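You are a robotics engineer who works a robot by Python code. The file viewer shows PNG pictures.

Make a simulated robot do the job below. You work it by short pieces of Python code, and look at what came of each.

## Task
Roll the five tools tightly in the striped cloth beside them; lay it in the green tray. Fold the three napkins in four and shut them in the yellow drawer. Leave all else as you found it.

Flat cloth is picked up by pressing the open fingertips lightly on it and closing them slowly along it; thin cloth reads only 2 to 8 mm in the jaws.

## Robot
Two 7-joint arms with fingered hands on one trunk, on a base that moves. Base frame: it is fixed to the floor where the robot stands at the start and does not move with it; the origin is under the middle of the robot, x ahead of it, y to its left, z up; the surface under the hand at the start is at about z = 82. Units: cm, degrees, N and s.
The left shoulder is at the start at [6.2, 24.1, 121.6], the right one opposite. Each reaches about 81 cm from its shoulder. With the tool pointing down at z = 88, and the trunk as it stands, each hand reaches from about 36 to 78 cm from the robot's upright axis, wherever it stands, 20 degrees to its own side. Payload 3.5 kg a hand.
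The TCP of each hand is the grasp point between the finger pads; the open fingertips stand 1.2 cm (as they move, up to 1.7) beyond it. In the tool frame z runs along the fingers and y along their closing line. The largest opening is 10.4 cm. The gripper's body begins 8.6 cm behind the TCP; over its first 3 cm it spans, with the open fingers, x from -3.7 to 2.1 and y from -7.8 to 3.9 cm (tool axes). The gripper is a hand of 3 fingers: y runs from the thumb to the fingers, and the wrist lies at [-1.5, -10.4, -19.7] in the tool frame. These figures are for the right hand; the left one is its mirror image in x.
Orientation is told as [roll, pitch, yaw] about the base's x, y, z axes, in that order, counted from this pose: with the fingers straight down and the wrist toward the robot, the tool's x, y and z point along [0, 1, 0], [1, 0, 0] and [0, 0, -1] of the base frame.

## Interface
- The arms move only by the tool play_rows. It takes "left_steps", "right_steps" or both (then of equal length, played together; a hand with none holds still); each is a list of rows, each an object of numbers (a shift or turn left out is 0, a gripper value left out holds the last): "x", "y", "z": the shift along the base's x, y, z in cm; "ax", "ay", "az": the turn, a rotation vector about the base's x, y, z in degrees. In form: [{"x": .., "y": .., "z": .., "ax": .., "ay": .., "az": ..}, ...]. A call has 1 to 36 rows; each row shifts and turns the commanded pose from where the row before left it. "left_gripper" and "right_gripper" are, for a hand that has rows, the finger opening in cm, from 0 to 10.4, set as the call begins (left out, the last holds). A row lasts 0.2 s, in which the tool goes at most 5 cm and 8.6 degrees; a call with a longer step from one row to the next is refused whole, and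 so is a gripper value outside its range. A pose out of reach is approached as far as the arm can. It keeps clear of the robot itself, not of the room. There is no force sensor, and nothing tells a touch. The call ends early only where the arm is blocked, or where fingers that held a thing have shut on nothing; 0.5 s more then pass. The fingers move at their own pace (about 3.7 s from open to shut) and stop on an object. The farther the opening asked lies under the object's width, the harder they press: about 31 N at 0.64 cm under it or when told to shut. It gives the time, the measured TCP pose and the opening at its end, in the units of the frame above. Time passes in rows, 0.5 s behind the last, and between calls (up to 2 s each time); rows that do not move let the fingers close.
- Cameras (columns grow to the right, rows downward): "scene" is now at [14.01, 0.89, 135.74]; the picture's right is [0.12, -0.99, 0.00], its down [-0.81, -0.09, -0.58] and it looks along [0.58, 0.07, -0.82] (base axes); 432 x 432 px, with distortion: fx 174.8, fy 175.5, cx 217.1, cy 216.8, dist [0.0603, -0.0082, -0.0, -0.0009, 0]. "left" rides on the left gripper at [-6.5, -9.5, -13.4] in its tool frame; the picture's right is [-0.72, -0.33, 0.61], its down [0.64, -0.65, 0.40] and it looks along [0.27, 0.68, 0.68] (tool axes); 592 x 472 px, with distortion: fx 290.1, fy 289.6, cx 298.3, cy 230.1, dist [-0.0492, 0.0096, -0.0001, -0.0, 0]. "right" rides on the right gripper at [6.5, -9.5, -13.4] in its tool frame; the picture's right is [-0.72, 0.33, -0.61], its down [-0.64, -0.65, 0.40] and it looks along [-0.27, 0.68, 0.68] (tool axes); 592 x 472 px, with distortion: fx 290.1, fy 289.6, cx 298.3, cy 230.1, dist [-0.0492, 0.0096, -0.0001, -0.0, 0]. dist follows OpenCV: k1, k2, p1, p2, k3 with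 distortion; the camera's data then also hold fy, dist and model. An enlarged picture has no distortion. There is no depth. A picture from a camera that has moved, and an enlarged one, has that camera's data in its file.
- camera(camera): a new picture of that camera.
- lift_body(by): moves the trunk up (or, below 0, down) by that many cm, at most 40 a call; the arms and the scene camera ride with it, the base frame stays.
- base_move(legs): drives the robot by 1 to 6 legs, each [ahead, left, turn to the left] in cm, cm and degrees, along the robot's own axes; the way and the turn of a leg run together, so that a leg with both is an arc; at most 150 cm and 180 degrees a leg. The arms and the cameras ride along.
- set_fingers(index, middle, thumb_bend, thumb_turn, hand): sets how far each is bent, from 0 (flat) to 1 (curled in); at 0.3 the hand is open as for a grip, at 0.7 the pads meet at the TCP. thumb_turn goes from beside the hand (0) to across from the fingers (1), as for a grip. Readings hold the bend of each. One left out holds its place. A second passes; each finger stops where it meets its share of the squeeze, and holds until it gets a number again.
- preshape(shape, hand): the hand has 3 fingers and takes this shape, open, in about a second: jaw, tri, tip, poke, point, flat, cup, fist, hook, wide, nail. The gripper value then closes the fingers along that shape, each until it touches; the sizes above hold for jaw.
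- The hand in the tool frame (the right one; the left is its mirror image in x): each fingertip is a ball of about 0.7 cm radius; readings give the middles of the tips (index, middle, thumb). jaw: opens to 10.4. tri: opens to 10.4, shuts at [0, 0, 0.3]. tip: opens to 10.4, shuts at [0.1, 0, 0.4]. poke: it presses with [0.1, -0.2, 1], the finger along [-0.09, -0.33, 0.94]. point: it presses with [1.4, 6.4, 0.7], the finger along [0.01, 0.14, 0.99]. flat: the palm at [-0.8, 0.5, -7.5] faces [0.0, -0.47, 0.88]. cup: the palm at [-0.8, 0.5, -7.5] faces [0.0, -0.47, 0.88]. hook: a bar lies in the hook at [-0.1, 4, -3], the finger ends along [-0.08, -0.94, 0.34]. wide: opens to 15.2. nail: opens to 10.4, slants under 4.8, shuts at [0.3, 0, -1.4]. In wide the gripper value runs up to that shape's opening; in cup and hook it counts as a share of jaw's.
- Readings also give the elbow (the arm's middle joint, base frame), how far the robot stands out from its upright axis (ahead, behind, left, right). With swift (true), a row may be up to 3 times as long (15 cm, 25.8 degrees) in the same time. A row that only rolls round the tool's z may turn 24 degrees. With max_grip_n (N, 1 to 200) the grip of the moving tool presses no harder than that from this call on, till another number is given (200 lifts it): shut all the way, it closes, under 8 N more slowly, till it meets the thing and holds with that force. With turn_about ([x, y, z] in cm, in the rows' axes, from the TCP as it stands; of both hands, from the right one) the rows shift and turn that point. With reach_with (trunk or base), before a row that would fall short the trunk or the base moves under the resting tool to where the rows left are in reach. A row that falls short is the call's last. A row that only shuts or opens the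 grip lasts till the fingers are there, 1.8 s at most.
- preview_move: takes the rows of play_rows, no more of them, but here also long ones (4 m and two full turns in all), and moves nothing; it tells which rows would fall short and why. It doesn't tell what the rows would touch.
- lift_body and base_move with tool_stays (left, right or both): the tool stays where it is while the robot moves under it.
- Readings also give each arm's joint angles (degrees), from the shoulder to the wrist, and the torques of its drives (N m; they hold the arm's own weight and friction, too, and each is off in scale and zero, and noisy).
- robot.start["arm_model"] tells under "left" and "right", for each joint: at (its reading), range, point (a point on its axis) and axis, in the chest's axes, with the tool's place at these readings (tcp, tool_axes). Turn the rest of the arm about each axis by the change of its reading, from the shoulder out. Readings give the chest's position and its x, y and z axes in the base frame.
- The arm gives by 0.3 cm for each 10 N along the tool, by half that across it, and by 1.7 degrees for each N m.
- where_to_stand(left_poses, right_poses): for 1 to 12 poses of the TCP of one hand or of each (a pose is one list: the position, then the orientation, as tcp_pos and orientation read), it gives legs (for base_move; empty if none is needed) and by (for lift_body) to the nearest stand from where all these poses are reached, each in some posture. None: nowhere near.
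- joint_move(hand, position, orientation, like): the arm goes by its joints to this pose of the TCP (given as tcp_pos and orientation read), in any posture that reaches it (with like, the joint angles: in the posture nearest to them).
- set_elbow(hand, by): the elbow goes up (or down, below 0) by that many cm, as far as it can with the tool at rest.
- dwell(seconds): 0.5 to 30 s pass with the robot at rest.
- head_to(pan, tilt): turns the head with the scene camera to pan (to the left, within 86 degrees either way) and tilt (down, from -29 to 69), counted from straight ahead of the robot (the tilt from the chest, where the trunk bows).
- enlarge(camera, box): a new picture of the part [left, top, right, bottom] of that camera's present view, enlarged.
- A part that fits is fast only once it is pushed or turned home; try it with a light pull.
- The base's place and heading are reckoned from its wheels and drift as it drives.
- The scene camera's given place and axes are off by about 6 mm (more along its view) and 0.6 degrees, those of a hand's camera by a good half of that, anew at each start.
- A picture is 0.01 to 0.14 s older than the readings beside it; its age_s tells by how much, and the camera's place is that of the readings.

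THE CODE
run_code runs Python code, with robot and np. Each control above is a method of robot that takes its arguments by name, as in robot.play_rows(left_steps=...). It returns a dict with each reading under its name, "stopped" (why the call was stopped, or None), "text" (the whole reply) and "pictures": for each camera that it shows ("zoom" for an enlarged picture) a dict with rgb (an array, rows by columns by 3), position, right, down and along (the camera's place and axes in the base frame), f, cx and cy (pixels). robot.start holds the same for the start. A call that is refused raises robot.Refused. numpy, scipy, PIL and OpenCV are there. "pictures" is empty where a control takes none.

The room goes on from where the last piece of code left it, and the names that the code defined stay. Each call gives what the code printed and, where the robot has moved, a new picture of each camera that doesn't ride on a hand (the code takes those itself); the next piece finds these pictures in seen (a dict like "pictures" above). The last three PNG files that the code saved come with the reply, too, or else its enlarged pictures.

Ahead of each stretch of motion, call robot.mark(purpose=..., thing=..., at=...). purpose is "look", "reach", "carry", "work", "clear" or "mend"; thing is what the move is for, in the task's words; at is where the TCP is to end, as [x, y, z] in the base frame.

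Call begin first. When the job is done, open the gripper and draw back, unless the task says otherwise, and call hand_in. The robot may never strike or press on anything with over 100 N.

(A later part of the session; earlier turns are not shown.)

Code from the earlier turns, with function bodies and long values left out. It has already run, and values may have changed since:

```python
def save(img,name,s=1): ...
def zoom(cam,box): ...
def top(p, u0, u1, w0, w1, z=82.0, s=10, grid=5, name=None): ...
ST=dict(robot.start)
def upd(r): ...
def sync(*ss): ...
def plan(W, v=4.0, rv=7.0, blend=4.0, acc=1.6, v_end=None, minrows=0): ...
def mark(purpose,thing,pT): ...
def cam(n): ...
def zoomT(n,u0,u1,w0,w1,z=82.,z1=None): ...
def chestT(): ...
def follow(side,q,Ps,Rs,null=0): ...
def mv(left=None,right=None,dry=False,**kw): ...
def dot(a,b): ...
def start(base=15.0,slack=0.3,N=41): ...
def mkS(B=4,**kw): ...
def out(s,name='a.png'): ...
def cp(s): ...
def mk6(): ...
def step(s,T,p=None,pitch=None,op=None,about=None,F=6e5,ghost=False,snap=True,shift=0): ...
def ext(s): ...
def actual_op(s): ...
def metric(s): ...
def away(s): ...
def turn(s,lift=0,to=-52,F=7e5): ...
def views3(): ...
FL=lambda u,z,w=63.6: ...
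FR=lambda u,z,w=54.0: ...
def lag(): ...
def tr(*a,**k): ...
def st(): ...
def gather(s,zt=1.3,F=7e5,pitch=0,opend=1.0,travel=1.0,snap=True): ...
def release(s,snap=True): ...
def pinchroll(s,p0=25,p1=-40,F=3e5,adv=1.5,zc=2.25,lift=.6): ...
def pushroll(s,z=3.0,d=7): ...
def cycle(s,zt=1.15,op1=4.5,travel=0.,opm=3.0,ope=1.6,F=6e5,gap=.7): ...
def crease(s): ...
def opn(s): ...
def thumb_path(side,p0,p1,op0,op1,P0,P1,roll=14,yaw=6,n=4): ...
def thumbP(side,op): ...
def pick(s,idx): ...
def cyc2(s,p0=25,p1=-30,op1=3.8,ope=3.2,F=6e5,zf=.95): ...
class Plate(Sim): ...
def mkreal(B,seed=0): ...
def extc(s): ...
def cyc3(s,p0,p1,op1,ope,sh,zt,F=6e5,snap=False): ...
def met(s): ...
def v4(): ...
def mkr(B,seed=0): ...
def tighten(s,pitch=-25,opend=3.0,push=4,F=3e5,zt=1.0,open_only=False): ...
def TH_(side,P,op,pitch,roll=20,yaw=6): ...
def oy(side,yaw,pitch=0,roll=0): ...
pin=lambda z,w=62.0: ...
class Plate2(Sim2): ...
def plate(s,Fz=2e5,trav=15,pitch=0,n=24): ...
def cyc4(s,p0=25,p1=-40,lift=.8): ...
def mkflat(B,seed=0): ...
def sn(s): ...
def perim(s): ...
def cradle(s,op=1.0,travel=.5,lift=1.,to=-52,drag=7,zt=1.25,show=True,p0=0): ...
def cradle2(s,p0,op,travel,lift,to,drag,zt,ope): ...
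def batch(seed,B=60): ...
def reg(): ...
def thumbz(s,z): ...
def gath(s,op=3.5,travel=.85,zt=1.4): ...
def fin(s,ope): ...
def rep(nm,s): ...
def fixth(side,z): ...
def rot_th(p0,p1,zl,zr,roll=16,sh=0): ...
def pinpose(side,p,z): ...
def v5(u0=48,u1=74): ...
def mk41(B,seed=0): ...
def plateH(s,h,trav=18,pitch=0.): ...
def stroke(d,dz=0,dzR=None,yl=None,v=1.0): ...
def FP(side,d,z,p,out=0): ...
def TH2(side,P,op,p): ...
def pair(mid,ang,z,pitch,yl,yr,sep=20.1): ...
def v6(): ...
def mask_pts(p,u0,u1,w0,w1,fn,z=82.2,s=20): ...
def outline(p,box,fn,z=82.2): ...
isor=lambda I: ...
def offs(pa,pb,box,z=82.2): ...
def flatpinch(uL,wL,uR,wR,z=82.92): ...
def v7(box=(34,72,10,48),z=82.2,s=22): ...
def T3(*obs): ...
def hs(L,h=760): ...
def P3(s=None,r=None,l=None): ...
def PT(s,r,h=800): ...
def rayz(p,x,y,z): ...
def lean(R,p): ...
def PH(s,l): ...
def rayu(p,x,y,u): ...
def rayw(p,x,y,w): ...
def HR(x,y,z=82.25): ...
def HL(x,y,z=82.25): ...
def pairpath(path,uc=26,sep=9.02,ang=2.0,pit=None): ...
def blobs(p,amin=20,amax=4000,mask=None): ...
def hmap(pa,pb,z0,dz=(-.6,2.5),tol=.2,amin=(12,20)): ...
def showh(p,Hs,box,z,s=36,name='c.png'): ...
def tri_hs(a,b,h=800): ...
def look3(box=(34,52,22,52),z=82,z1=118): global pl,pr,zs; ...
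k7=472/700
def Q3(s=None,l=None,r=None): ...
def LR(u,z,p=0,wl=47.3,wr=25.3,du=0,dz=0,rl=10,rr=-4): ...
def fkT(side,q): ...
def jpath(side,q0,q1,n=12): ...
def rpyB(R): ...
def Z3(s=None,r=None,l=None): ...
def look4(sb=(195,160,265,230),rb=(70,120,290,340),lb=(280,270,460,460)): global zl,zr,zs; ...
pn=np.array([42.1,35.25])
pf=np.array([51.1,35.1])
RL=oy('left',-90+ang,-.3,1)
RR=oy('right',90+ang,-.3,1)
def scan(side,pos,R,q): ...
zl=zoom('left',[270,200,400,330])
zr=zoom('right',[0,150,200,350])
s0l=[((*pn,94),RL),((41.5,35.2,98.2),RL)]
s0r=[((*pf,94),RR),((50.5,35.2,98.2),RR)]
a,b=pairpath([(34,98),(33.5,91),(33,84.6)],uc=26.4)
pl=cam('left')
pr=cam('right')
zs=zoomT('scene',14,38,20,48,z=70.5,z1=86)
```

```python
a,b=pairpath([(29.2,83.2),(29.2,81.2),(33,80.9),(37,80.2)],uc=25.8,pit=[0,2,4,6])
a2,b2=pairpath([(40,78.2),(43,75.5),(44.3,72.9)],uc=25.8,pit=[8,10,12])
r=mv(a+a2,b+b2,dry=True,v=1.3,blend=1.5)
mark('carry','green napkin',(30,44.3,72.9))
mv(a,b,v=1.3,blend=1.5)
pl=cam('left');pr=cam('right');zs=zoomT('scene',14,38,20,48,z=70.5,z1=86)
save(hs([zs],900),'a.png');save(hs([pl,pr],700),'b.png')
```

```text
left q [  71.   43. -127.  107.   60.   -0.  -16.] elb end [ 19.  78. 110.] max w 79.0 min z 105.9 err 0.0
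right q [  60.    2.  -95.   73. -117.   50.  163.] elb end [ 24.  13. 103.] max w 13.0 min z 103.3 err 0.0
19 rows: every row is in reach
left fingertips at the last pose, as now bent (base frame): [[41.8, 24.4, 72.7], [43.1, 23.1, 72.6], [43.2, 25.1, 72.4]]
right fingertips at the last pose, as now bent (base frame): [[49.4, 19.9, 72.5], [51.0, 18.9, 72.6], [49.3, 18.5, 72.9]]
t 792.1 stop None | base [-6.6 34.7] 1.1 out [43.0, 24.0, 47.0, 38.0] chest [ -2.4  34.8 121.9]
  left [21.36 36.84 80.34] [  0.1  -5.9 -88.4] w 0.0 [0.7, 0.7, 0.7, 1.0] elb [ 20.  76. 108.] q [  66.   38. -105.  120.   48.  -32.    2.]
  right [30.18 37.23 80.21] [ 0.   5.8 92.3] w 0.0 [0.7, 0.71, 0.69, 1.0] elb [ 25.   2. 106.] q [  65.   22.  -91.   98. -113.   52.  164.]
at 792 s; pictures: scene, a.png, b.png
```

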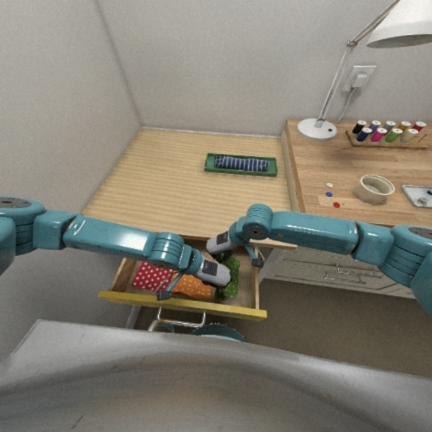

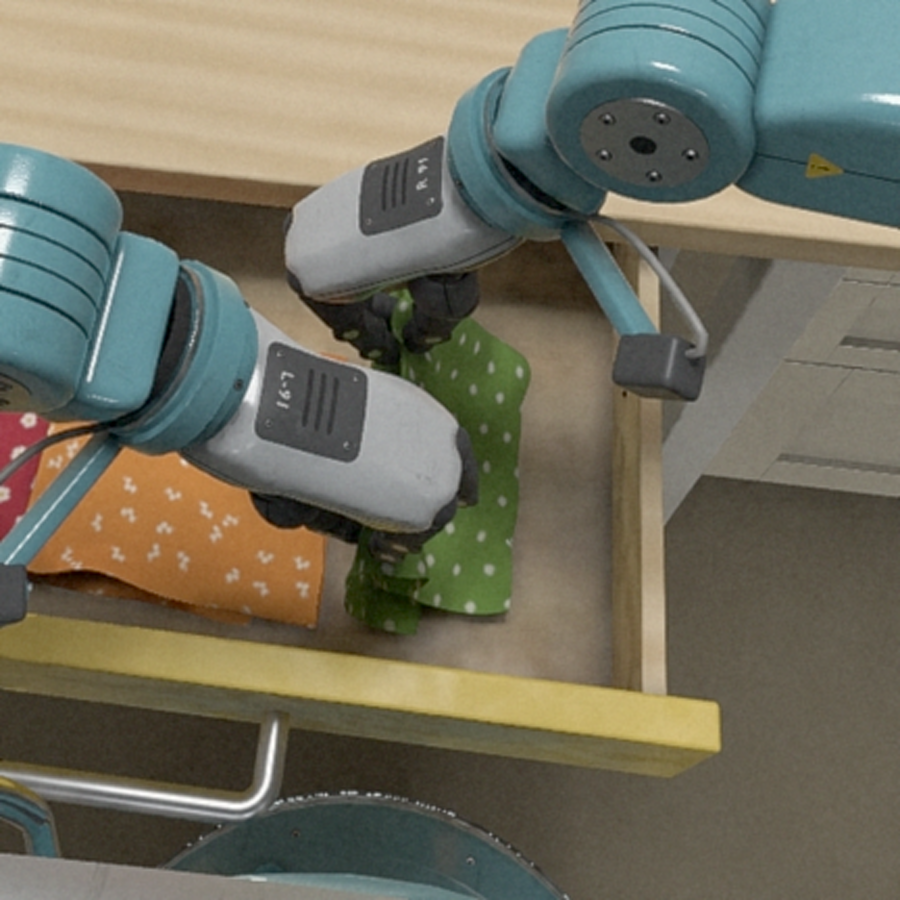

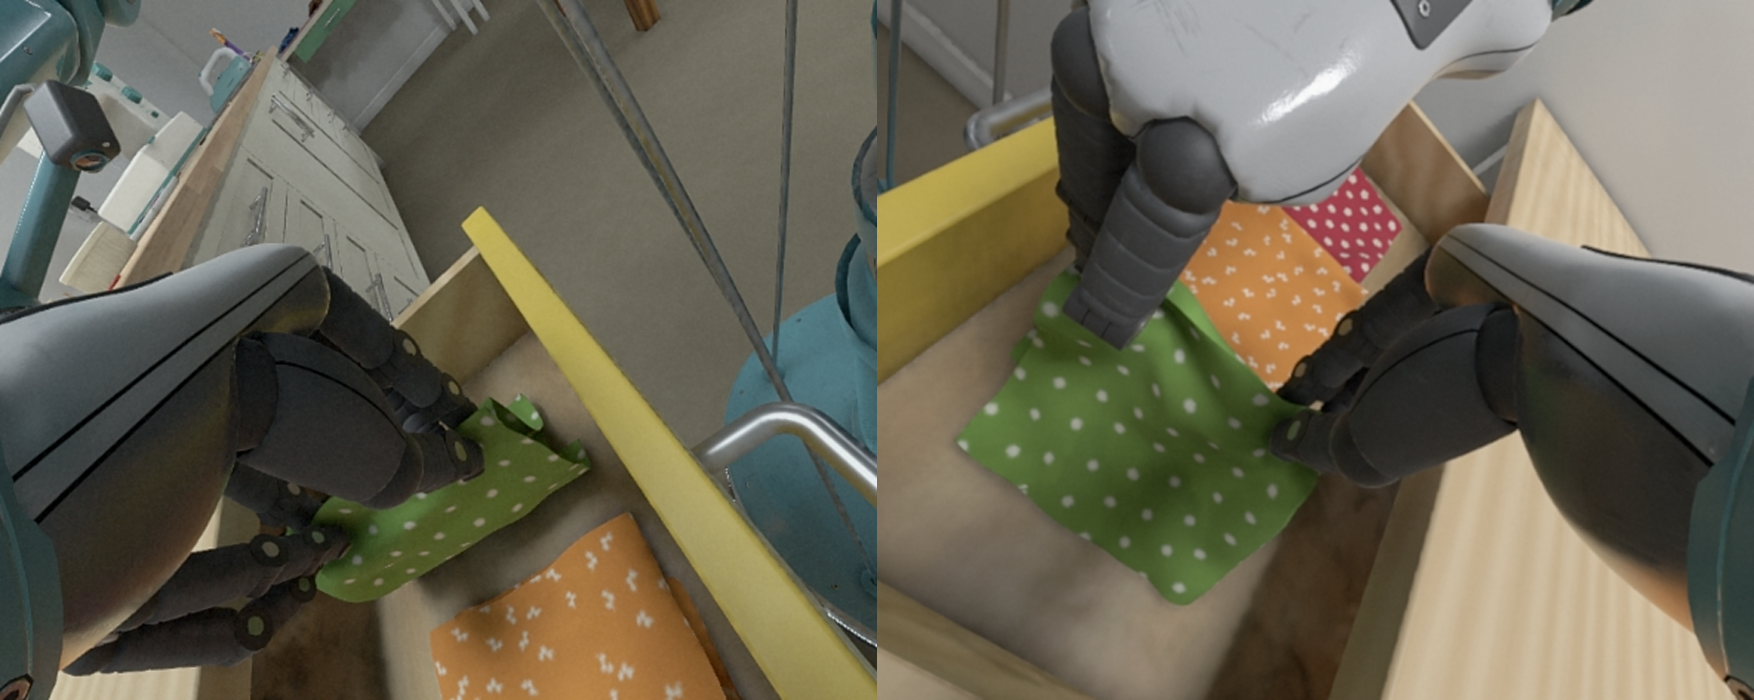

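```python
cT,CT=chestT()
a2,b2=pairpath([(40.5,78.6),(43.8,75.8),(45.6,73.0)],uc=25.8,pit=[8,10,12])
up_l=[((21.3,46,77),a2[-1][1]),((23,45,86),oy('left',-75,-4,0))]
for o in scan('left',a[-1][0],a[-1][1],ST['left_joint angles'])[:5]:
    q=o[0];print('start',o)
    P_=plan({'left':a2+up_l},v=1.3)['left']
    for i,(X,Rm) in enumerate(zip(P_[0],P_[1].as_matrix())):
        q,E=follow('left',q,[X],[Rm])
        if i%5==0 or i==len(P_[0])-1: print('    ',X.round(),q.round(),E[0].round(1))
```

```text
start ([64, 38, -104, 120, 48, -33, 3], [20, 76, 107])
     [21. 37. 80.] [  64.   38. -104.  120.   48.  -33.    2.] [ 19.8  75.8 107.4   0. ]
     [21. 42. 77.] [  66.   46. -113.  117.   54.  -18.  -10.] [ 17.7  79.2 109.1   0. ]
     [21. 46. 75.] [  78.   45. -133.  112.   65.    2.  -19.] [ 19.6  79.2 112.6   0. ]
     [22. 46. 81.] [  70.   56. -111.  125.   54.  -22.   -5.] [ 15.2  82.8 112.2   0. ]
     [23. 45. 86.] [  70.   57. -102.  134.   48.  -37.   11.] [ 15.2  82.9 112.7   0. ]
start ([51, 40, -89, 120, 52, -41, -9], [16, 76, 104])
     [21. 37. 80.] [ 51.  40. -89. 120.  52. -41.  -9.] [ 16.4  76.2 103.8   0. ]
     [21. 42. 77.] [ 51.  49. -94. 117.  62. -28. -25.] [ 13.9  79.9 105.7   0. ]
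     [21. 46. 75.] [  54.   54. -102.  112.   87.  -18.  -52.] [ 13.1  81.7 107.6   0. ]
     [22. 46. 81.] [ 56.  58. -94. 125.  60. -29. -16.] [ 12.5  83.2 109.5   0. ]
     [23. 45. 86.] [ 57.  58. -87. 134.  51. -42.   3.] [ 13.1  83.  110.    0. ]
start ([38, 38, -74, 120, 53, -50, -19], [13, 76, 100])
     [21. 37. 80.] [ 38.  38. -74. 120.  53. -50. -19.] [ 12.6  75.6 100.3   0. ]
     [21. 42. 77.] [ 36.  48. -76. 117.  64. -38. -34.] [ 10.1  79.6 102.5   0. ]
     [21. 46. 75.] [ 35.  54. -77. 112.  82. -30. -55.] [  8.8  81.6 104.2   0. ]
     [22. 46. 81.] [ 38.  57. -73. 125.  63. -38. -25.] [  9.1  82.8 106.    0. ]
     [23. 45. 86.] [ 40.  55. -68. 134.  54. -50.  -5.] [ 10.2  82.4 106.2   0. ]
start ([24, 33, -58, 120, 52, -60, -29], [8, 74, 97])
     [21. 37. 80.] [ 24.  33. -58. 120.  52. -60. -29.] [ 8.3 73.5 96.8  0. ]
     [21. 42. 77.] [ 20.  43. -56. 117.  63. -49. -42.] [ 5.7 77.8 99.   0. ]
     [21. 46. 75.] [ 17.  49. -55. 112.  78. -42. -58.] [  4.4  80.1 100.7   0. ]
     [22. 46. 81.] [ 20.  51. -51. 125.  64. -49. -33.] [  5.2  81.1 102.    0. ]
     [23. 45. 86.] [ 24.  49. -49. 134.  55. -61. -14.] [  6.7  80.4 101.8   0. ]
start ([13, 25, -44, 120, 49, -71, -38], [4, 70, 94])
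     [21. 37. 80.] [ 13.  25. -44. 120.  49. -71. -38.] [ 4.  69.9 93.9  0. ]
     [21. 42. 77.] [  8.  34. -39. 117.  60. -62. -51.] [ 1.4 74.3 95.7  0. ]
     [21. 46. 75.] [  4.  39. -36. 112.  72. -56. -63.] [ 0.1 76.7 97.2  0. ]
     [22. 46. 81.] [  6.  41. -33. 125.  62. -62. -41.] [ 1.1 77.5 97.8  0. ]
     [23. 45. 86.] [ 11.  38. -32. 134.  53. -73. -24.] [ 3.  76.5 97.3  0. ]
at 792 s; pictures: none, as the robot has not moved
```

```python
r=upd(robot.set_elbow(hand='left',by=-4.5));print(r['stopped']);sync('left')
a2,b2=pairpath([(40.5,78.6),(43.8,75.8),(45.6,73.0)],uc=25.8,pit=[8,10,11])
mv(a2,b2,v=1.3,blend=2)
pl=cam('left');pr=cam('right');zs=zoomT('scene',14,38,24,56,z=70.5,z1=80)
save(hs([zs],900),'a.png');save(hs([pl,pr],700),'b.png')
```

```text
None
t 795.5 stop None | base [-6.6 34.7] 1.1 out [43.0, 24.0, 53.0, 29.0] chest [ -2.4  34.8 121.9]
  left [20.95 45.53 72.95] [ -0.  -11.4 -88. ] w 0.0 [0.7, 0.7, 0.7, 1.0] elb [ 12.  81. 106.] q [ 48.  52. -97. 108.  87. -19. -55.]
  right [29.94 45.79 72.94] [-0.1 10.9 92. ] w 0.0 [0.7, 0.71, 0.69, 1.0] elb [ 24.  14. 103.] q [  60.    0.  -95.   71. -116.   49.  162.]
at 796 s; pictures: scene, a.png, b.png
```

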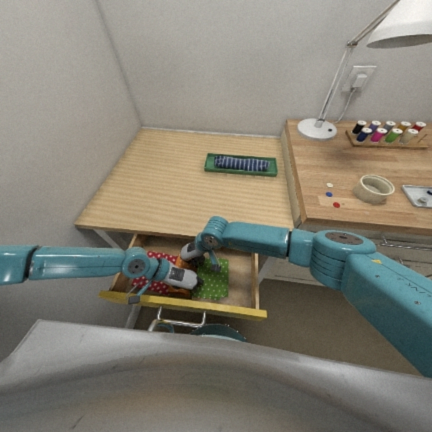

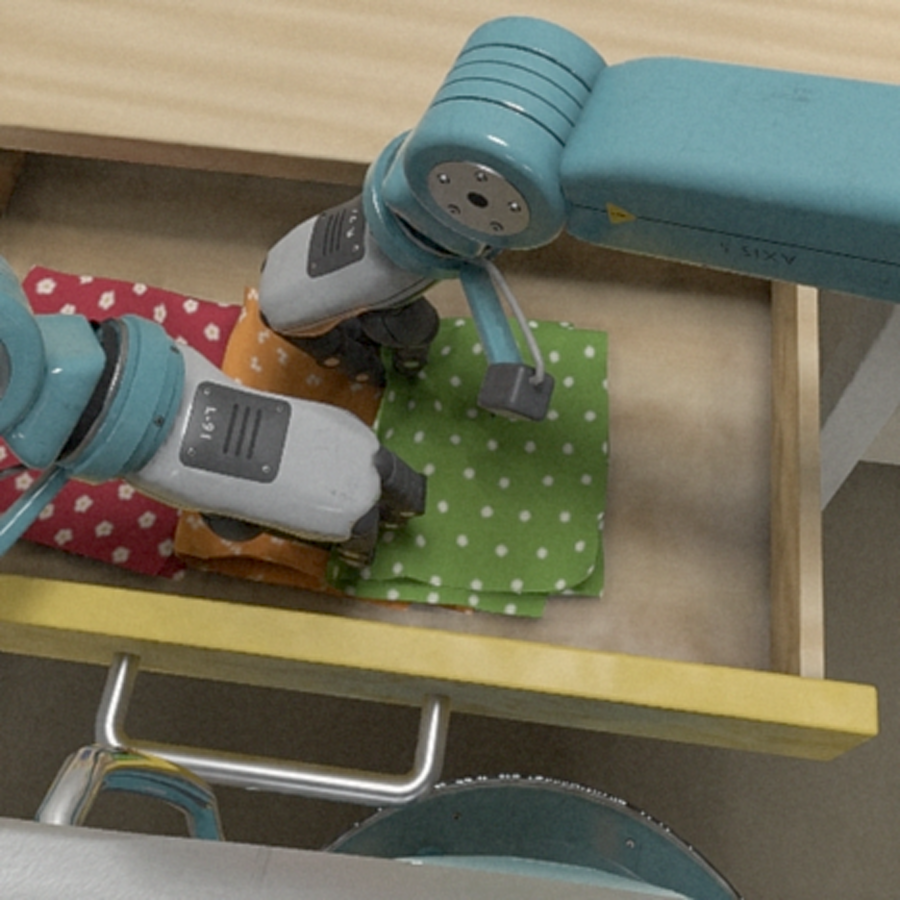

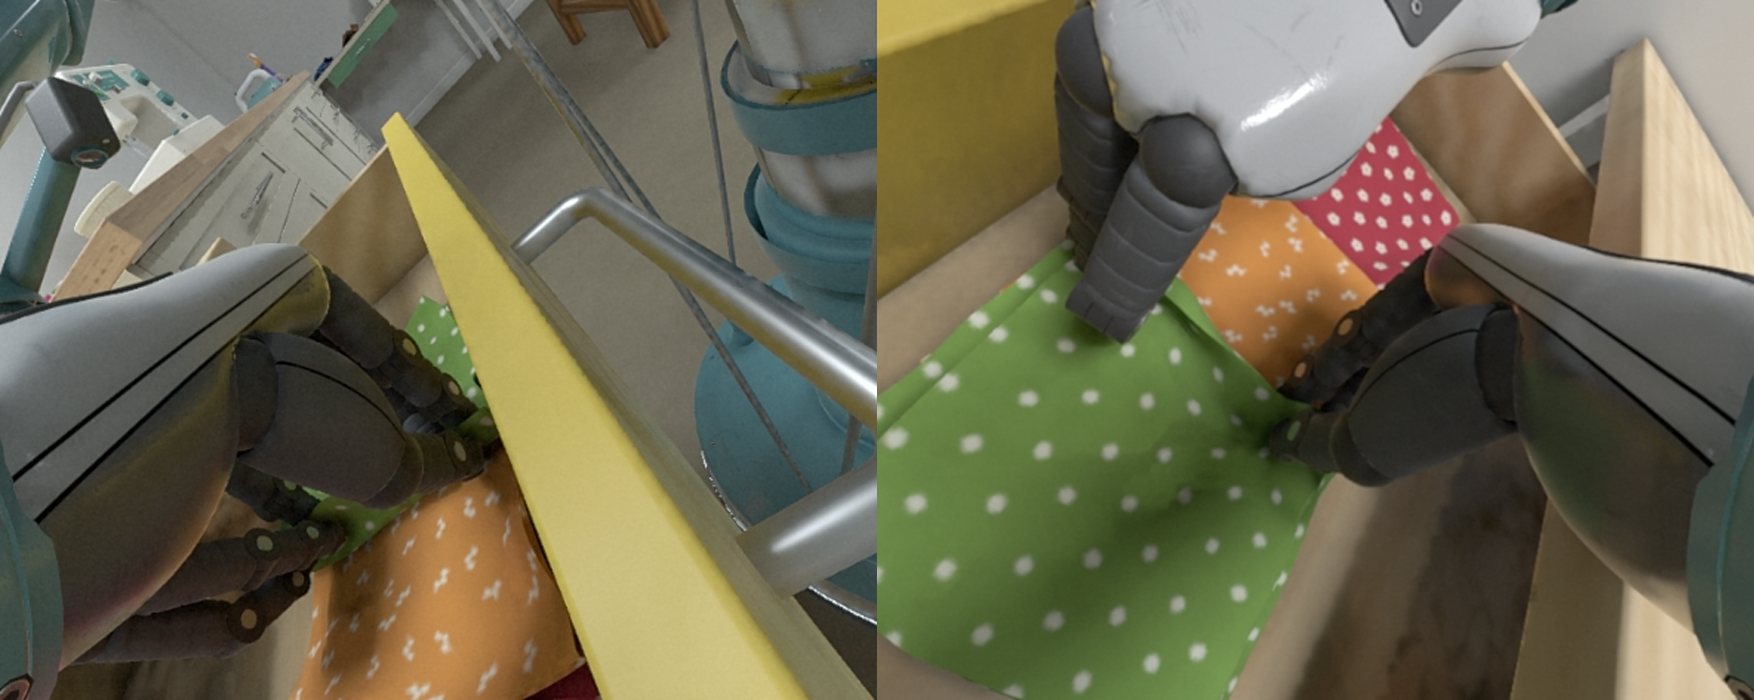

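```python
a2,b2=pairpath([(47.2,72.9)],uc=25.8,pit=[11])
mv(a2,b2,v=.8)
pl=cam('left');pr=cam('right');zs=zoomT('scene',14,38,24,56,z=70.5,z1=80)
top(zs,15,37,24,56,z=71,s=28,grid=2,name='c.png');save(hs([pl,pr],700),'b.png')
```

```text
t 796.7 stop None | base [-6.6 34.7] 1.1 out [43.0, 24.0, 53.0, 30.0] chest [ -2.4  34.8 122. ]
  left [20.89 47.07 72.9 ] [ -0.1 -11.4 -88. ] w 0.0 [0.7, 0.7, 0.7, 1.0] elb [ 12.  82. 106.] q [ 47.  54. -96. 107.  93. -20. -62.]
  right [29.84 47.39 72.87] [-0.1 10.8 92. ] w 0.0 [0.7, 0.71, 0.69, 1.0] elb [ 23.  16. 102.] q [  57.   -3.  -91.   67. -119.   51.  160.]
at 797 s; pictures: scene, c.png, b.png
```

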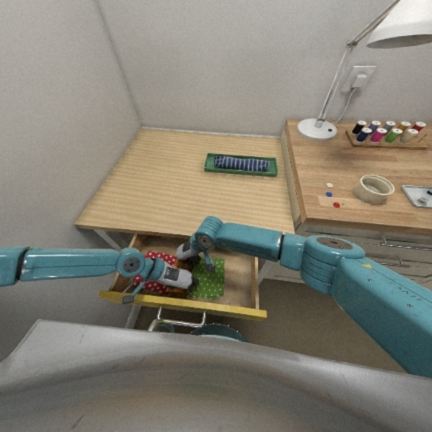

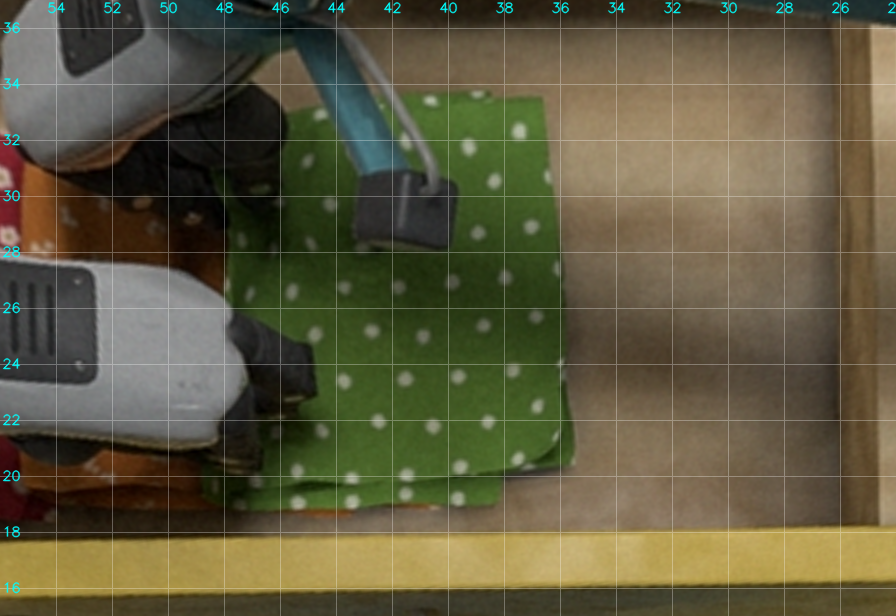

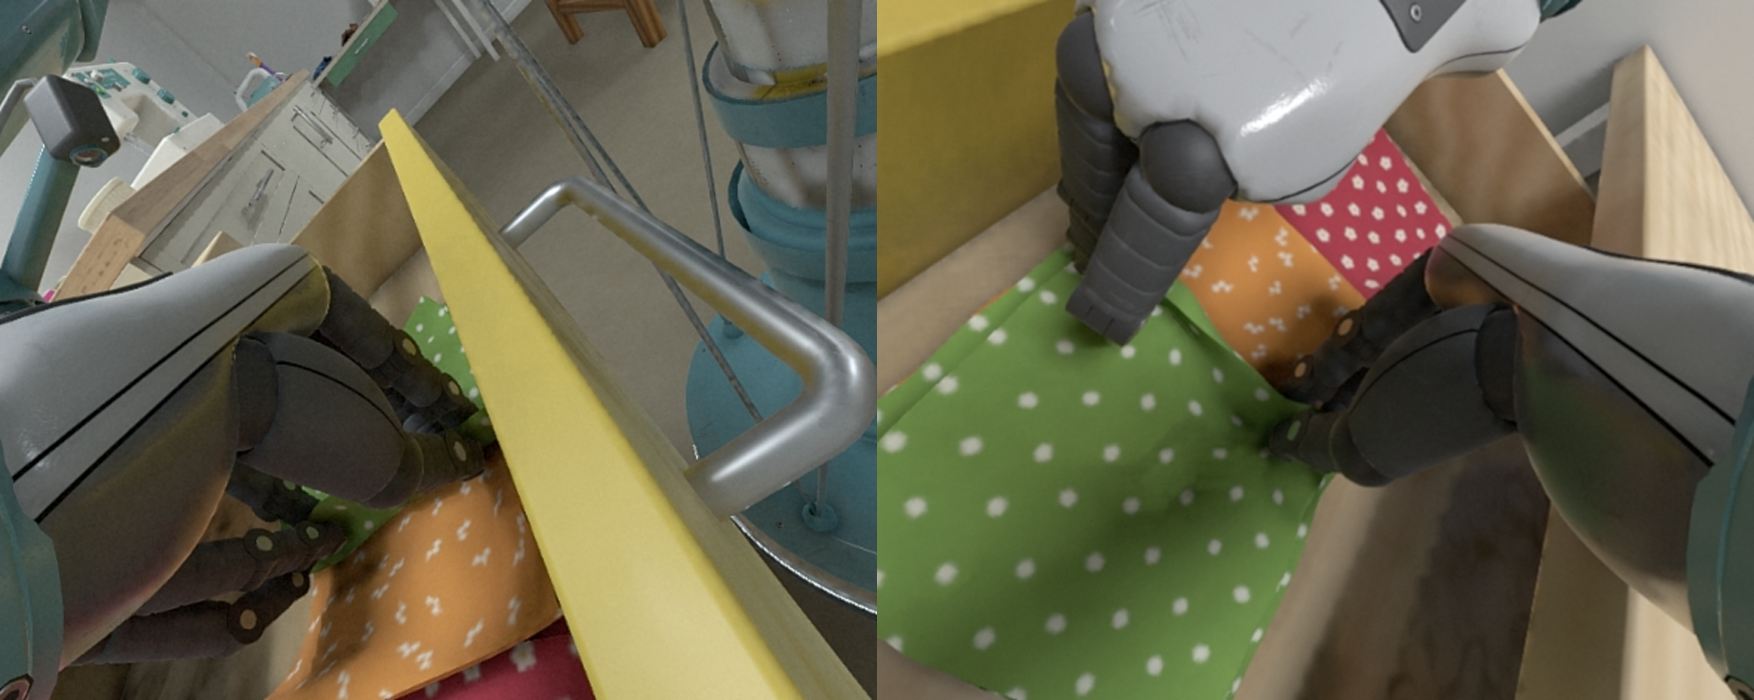

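```python
a,b=pairpath([(45,77),(43.5,82),(45,85),(47,84.6)],uc=26.2,pit=[9,5,2,0])
a2,b2=pairpath([(47,82.1),(43.5,81.5),(39.5,80.6),(36,78.3),(33.5,75.3),(32,72.5)],uc=26.0,pit=[0,-2,-4,-4,-2,0])
P_=plan({'left':a+a2,'right':b+b2},v=1.5,blend=1.5)
for s in ('left','right'):
    q=ST[s+'_joint angles'];Xs,Rr=P_[s]
    for i,(X,Rm) in enumerate(zip(Xs,Rr.as_matrix())):
        q,E=follow(s,q,[X],[Rm])
        if i%3==0 or i==len(Xs)-1: print(s,X.round(),q.round(),E[0].round(1))
r=mv(a+a2,b+b2,dry=True,v=1.5,blend=1.5)
```

```text
left [21. 47. 73.] [ 47.  54. -96. 108.  91. -19. -61.] [ 11.6  81.7 106.2   0. ]
left [21. 45. 76.] [ 52.  53. -96. 115.  74. -24. -39.] [ 12.8  81.6 107.2   0. ]
left [21. 44. 80.] [ 54.  53. -92. 123.  63. -34. -22.] [ 13.7  81.5 107.8   0. ]
left [21. 45. 84.] [ 59.  55. -90. 130.  63. -43. -16.] [ 14.2  82.1 109.6   0. ]
left [21. 46. 82.] [ 57.  56. -91. 128.  61. -43. -17.] [ 13.6  82.4 109.4   0. ]
left [21. 42. 81.] [ 56.  45. -91. 125.  54. -49.  -8.] [ 16.4  78.5 106.6   0. ]
left [21. 38. 80.] [ 55.  36. -91. 120.  49. -53.  -3.] [ 18.3  74.5 104.2   0. ]
left [21. 35. 77.] [ 52.  29. -92. 112.  46. -50.  -3.] [ 18.5  71.3 102.1   0. ]
left [22. 32. 73.] [ 49.  25. -93. 103.  45. -43.  -6.] [ 17.9  69.2 100.3   0. ]
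left [22. 32. 72.] [ 48.  24. -93. 101.  45. -42.  -7.] [ 17.7  68.8 100.    0. ]
right [30. 47. 73.] [  57.   -3.  -91.   67. -119.   51.  160.] [ 22.9  15.7 102.6   0. ]
right [30. 46. 76.] [  60.    3.  -90.   77. -118.   54.  163.] [ 24.2  12.4 103.5   0. ]
right [30. 44. 80.] [  62.    9.  -87.   88. -117.   56.  165.] [ 25.    9.2 104.7   0. ]
right [30. 45. 84.] [  64.   11.  -84.   93. -115.   57.  167.] [ 25.6   8.3 105.7   0. ]
right [30. 47. 82.] [  61.    9.  -85.   89. -116.   52.  165.] [ 24.8   9.3 104.4   0. ]
right [30. 42. 81.] [  59.   18.  -84.   94. -113.   49.  160.] [ 23.7   4.7 103.8   0. ]
right [30. 38. 80.] [  57.   25.  -84.   97. -110.   45.  153.] [ 22.3   1.  103.7   0. ]
right [31. 35. 77.] [  55.   29.  -85.   95. -107.   43.  147.] [ 21.1  -0.9 103.3   0. ]
right [31. 33. 73.] [  53.   29.  -86.   91. -106.   41.  142.] [ 20.3  -1.2 102.6   0. ]
right [31. 32. 72.] [  52.   29.  -87.   90. -106.   40.  141.] [ 20.1  -1.1 102.5   0. ]
left q [ 48.  24. -93. 101.  45. -42.  -7.] elb end [ 18.  69. 100.] max w 82.9 min z 100.0 err 0.0
right q [  52.   29.  -87.   90. -106.   40.  141.] elb end [ 20.  -1. 102.] max w 15.7 min z 102.5 err 0.0
25 rows: every row is in reach
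left fingertips at the last pose, as now bent (base frame): [[35.2, 14.1, 72.0], [36.6, 12.9, 71.9], [36.6, 14.9, 72.0]]
right fingertips at the last pose, as now bent (base frame): [[43.0, 9.6, 72.1], [44.6, 8.6, 72.2], [42.8, 8.1, 72.2]]
at 797 s; pictures: scene
```

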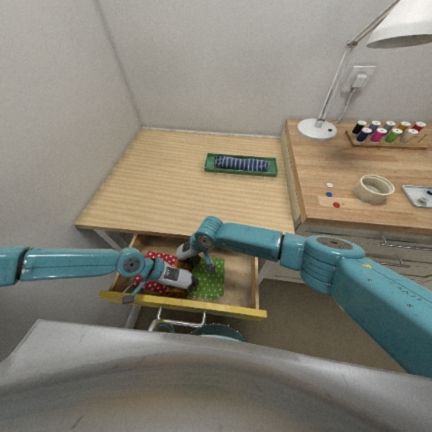

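```python
mark('mend','green napkin',(30.4,47,84.8))
r=upd(robot.set_elbow(hand='right',by=-4));print(r['stopped']);sync('right')
a,b=pairpath([(44.5,77.5),(41,82.3),(41.5,85),(47,84.8)],uc=26.2,pit=[8,4,0,-1])
mv(a,b,v=1.8,blend=2,hold=2)
pl=cam('left');pr=cam('right');zs=zoomT('scene',14,38,30,58,z=70.5,z1=86)
save(hs([zs],900),'a.png');save(hs([pl,pr],700),'b.png')
```

```text
None
t 800.7 stop None | base [-6.6 34.7] 1.1 out [43.0, 24.0, 54.0, 31.0] chest [ -2.4  34.8 122. ]
  left [21.29 46.9  84.71] [  0.    0.7 -87.8] w 0.0 [0.7, 0.7, 0.7, 1.0] elb [ 14.  83. 110.] q [ 59.  58. -89. 132.  64. -46. -16.]
  right [30.33 47.14 84.84] [-0.3 -0.5 92.1] w 0.0 [0.7, 0.71, 0.69, 1.0] elb [ 21.  11. 100.] q [  48.    5.  -65.   91. -126.   69.  157.]
at 801 s; pictures: scene, a.png, b.png
```

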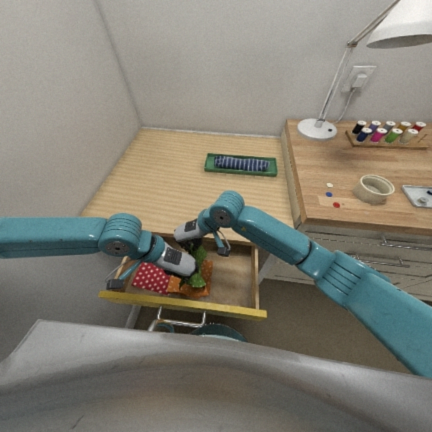

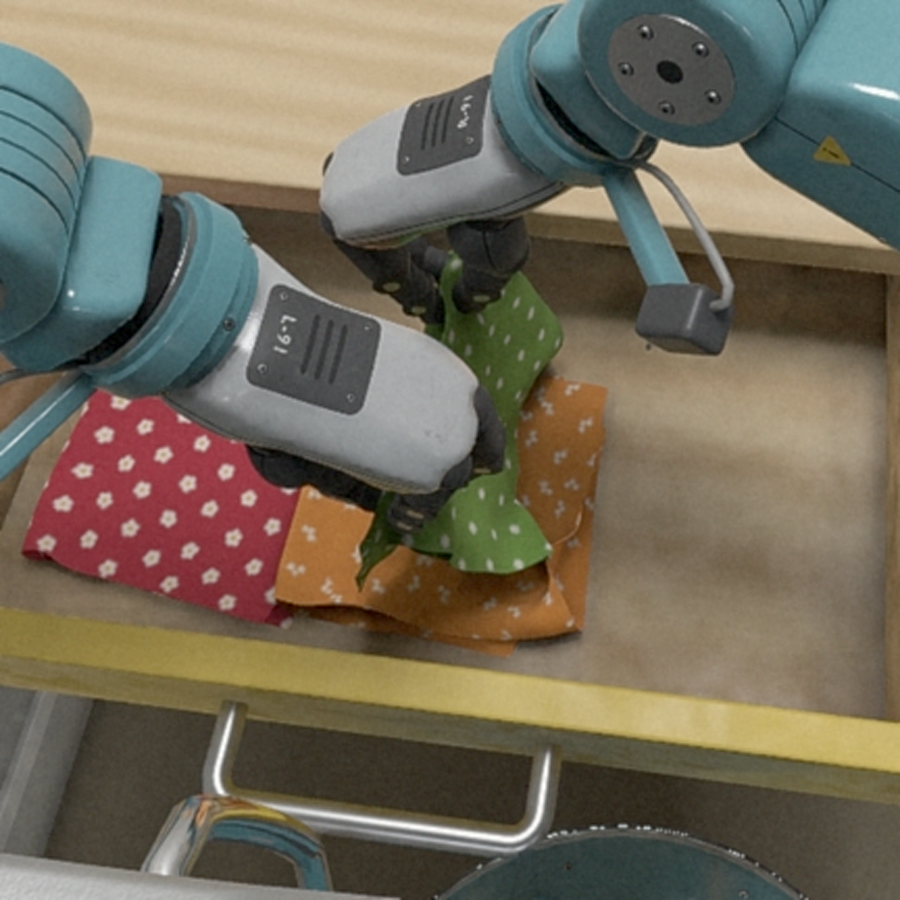

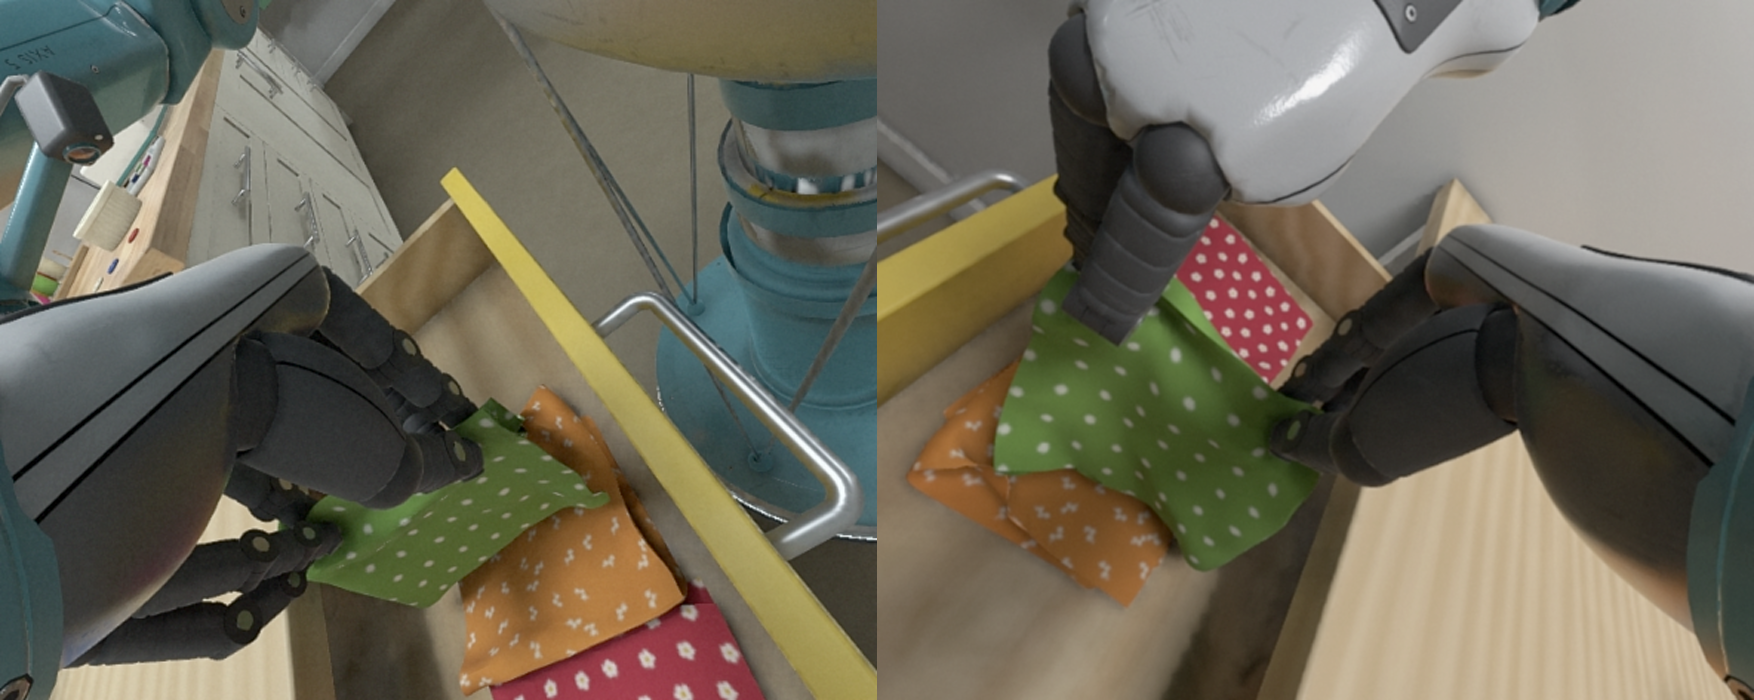

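```python
print('Lnear',Q3((359,588),(606,502),None));print('Rnear',Q3((549,555),None,(996,470)));print('Rfar',Q3((562,335),None,(1200,570)))
z5=zoom('right',[0,230,220,420]);z6=zoomT('scene',17,29,37,49,z=70.5,z1=73);save(hs([z6,z5],800),'a.png')
```

```text
Lnear (array([19.5, 50. , 76. ]), array([0.03, 0.03]))
Rnear (array([22.4, 41.9, 74.5]), array([0.12, 0.12]))
Rfar (array([33.2, 43.2, 74.4]), array([0.03, 0.03]))
at 802 s; pictures: a.png
```

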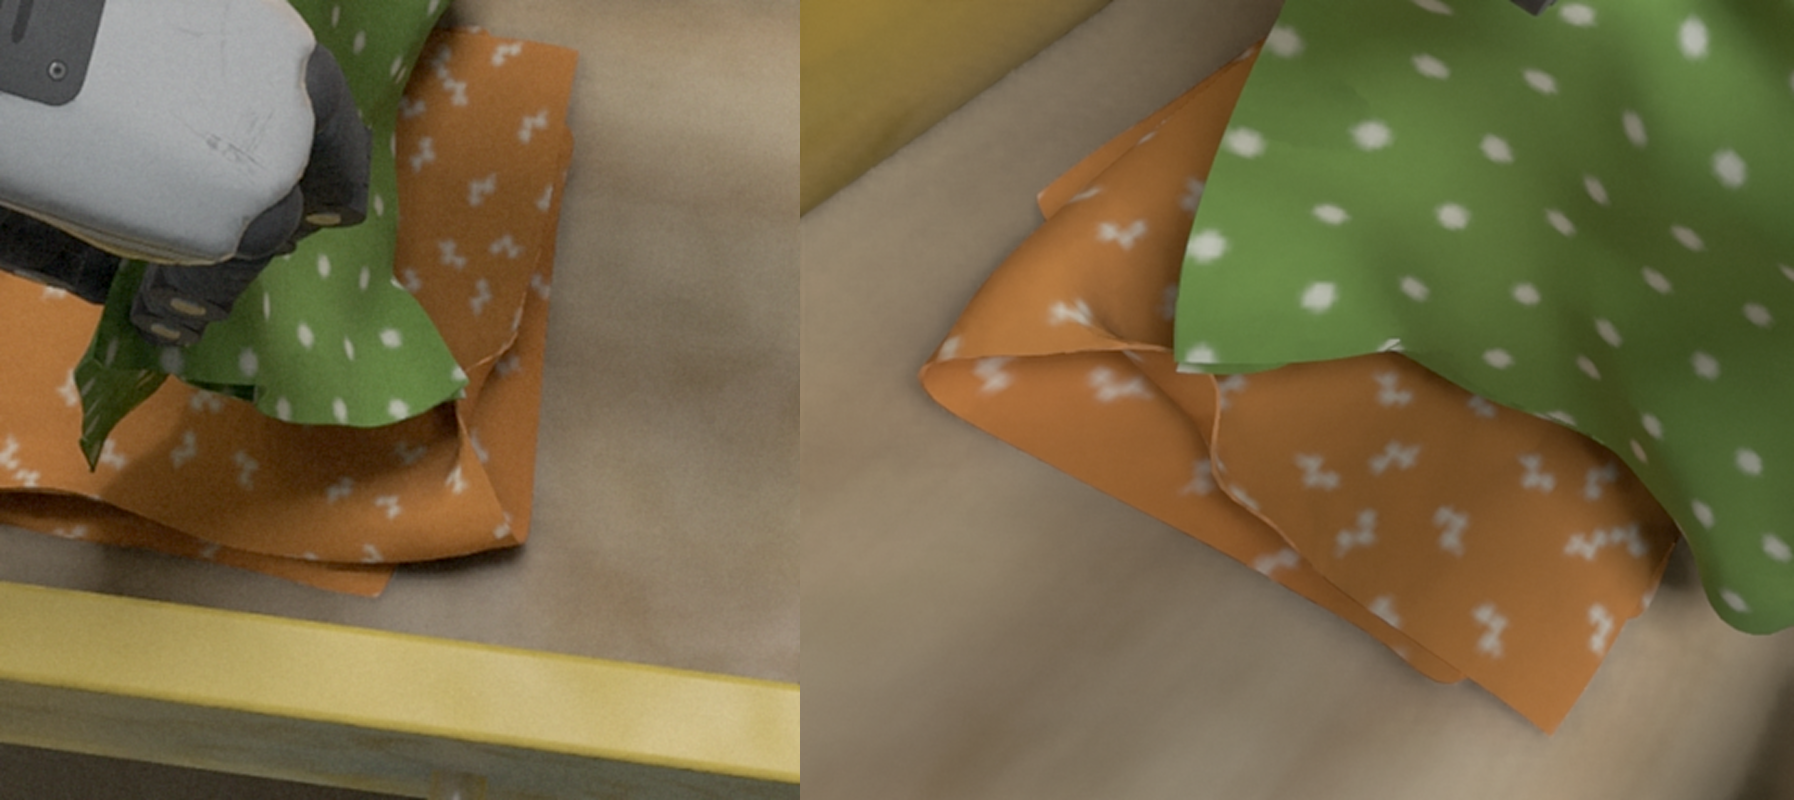

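```python
zs,zr=z6,z5
for nm,s,r in [('green tip',(467,380),(1177,362)),('green dot',(459,373),(1200,355)),('or a',(457,478),(1070,312)),('or b',(462,425),(1130,345)),('or c',(500,356),(1215,440)),('or d',(515,318),(1240,497)),('or corner',(523,540),(922,378)),('or e',(389,505),(1120,233)),('or f',(480,365),(1213,385))]:
    print(nm,Z3(s,r))
z7=zoom('right',[55,290,115,350]);z8=zoom('left',[335,250,395,310]);z9=zoomT('scene',21,24,40,44,z=71,z1=75);save(hs([z9,z7,z8],600),'a.png')
```

```text
green tip (array([22.4, 41.6, 75.4]), array([0.16, 0.16]))
green dot (array([22.6, 41.9, 75.3]), array([0.14, 0.14]))
or a (array([20.7, 41.6, 74. ]), array([0.14, 0.14]))
or b (array([21.7, 41.7, 74.5]), array([0.17, 0.17]))
or c (array([23.6, 41.3, 73.5]), array([0.05, 0.05]))
or d (array([24.5, 40.9, 73.2]), array([0.17, 0.17]))
or corner (array([19.8, 40.1, 72.9]), array([0.11, 0.11]))
or e (array([20.1, 43.1, 73. ]), array([0.16, 0.16]))
or f (array([23. , 41.6, 74.8]), array([0.01, 0.01]))
at 802 s; pictures: none, as the robot has not moved
```

```python
save(hs([z9,z7,z8],600),'f.png')
```

```text
at 802 s; pictures: none, as the robot has not moved
```

```python
save(hs([z9],700),'g.png');save(hs([z7],700),'h.png');save(hs([z8],700),'i.png')
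```

```text
at 802 s; pictures: g.png, h.png, i.png
```

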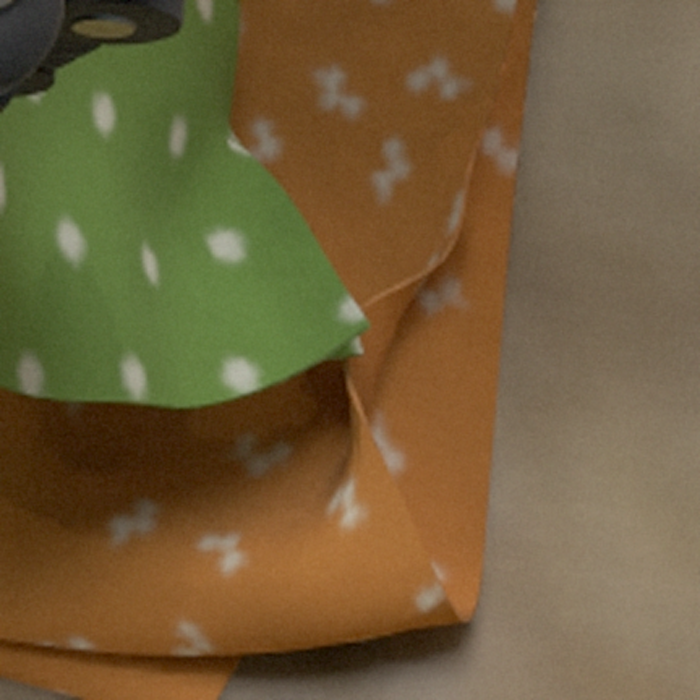

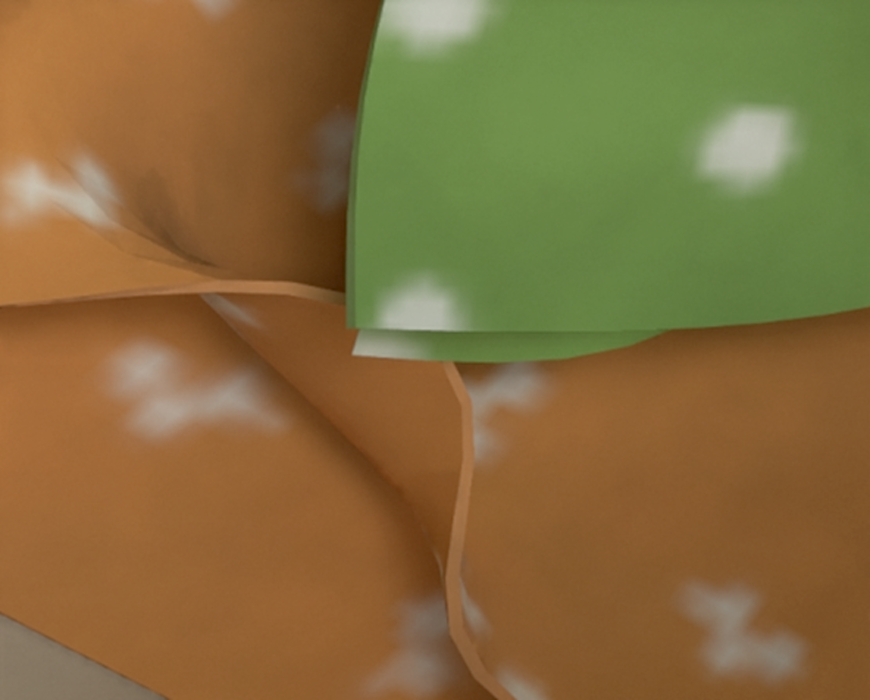

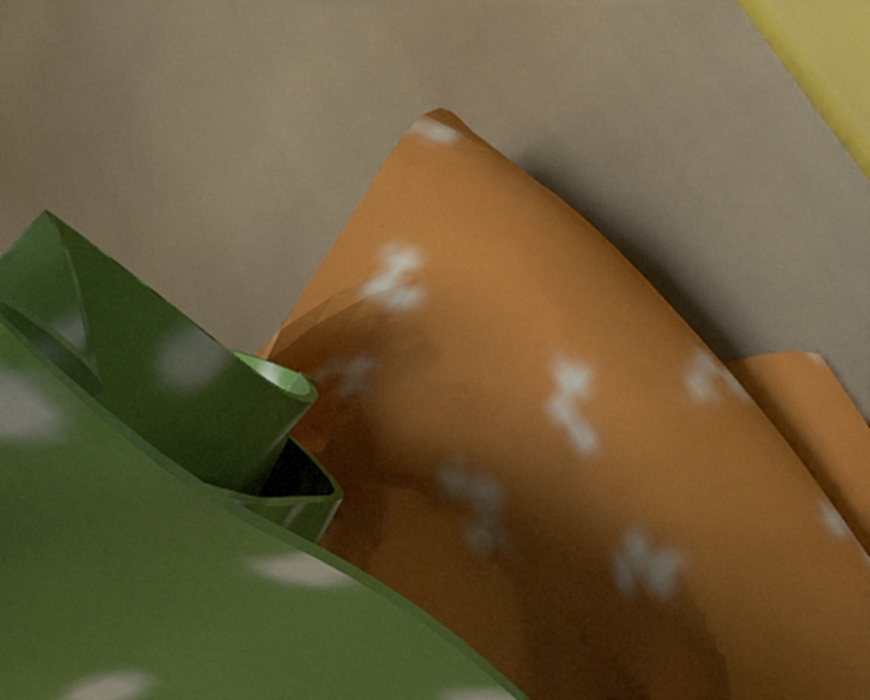

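```python
a,b=pairpath([(44,85.2),(43,87.5)],uc=27.0,pit=[-1,-1])
mv(a,b,v=1.0,blend=1.5,hold=2)
pr=cam('right');z5=zoom('right',[0,230,240,440]);z6=zoomT('scene',17,31,35,49,z=70.5,z1=77);save(hs([z6,z5],800),'j.png')
```

```text
t 803.6 stop None | base [-6.6 34.7] 1.1 out [44.0, 24.0, 51.0, 34.0] chest [ -2.4  34.8 122. ]
  left [22.24 42.97 87.39] [  0.    0.8 -87.8] w 0.0 [0.7, 0.7, 0.7, 1.0] elb [ 17.  80. 110.] q [ 62.  50. -86. 132.  63. -53.  -8.]
  right [31.25 43.13 87.46] [-0.3 -0.6 92.1] w 0.0 [0.7, 0.71, 0.69, 1.0] elb [ 22.   8. 101.] q [  50.   11.  -62.   99. -122.   73.  157.]
at 804 s; pictures: scene, j.png
```

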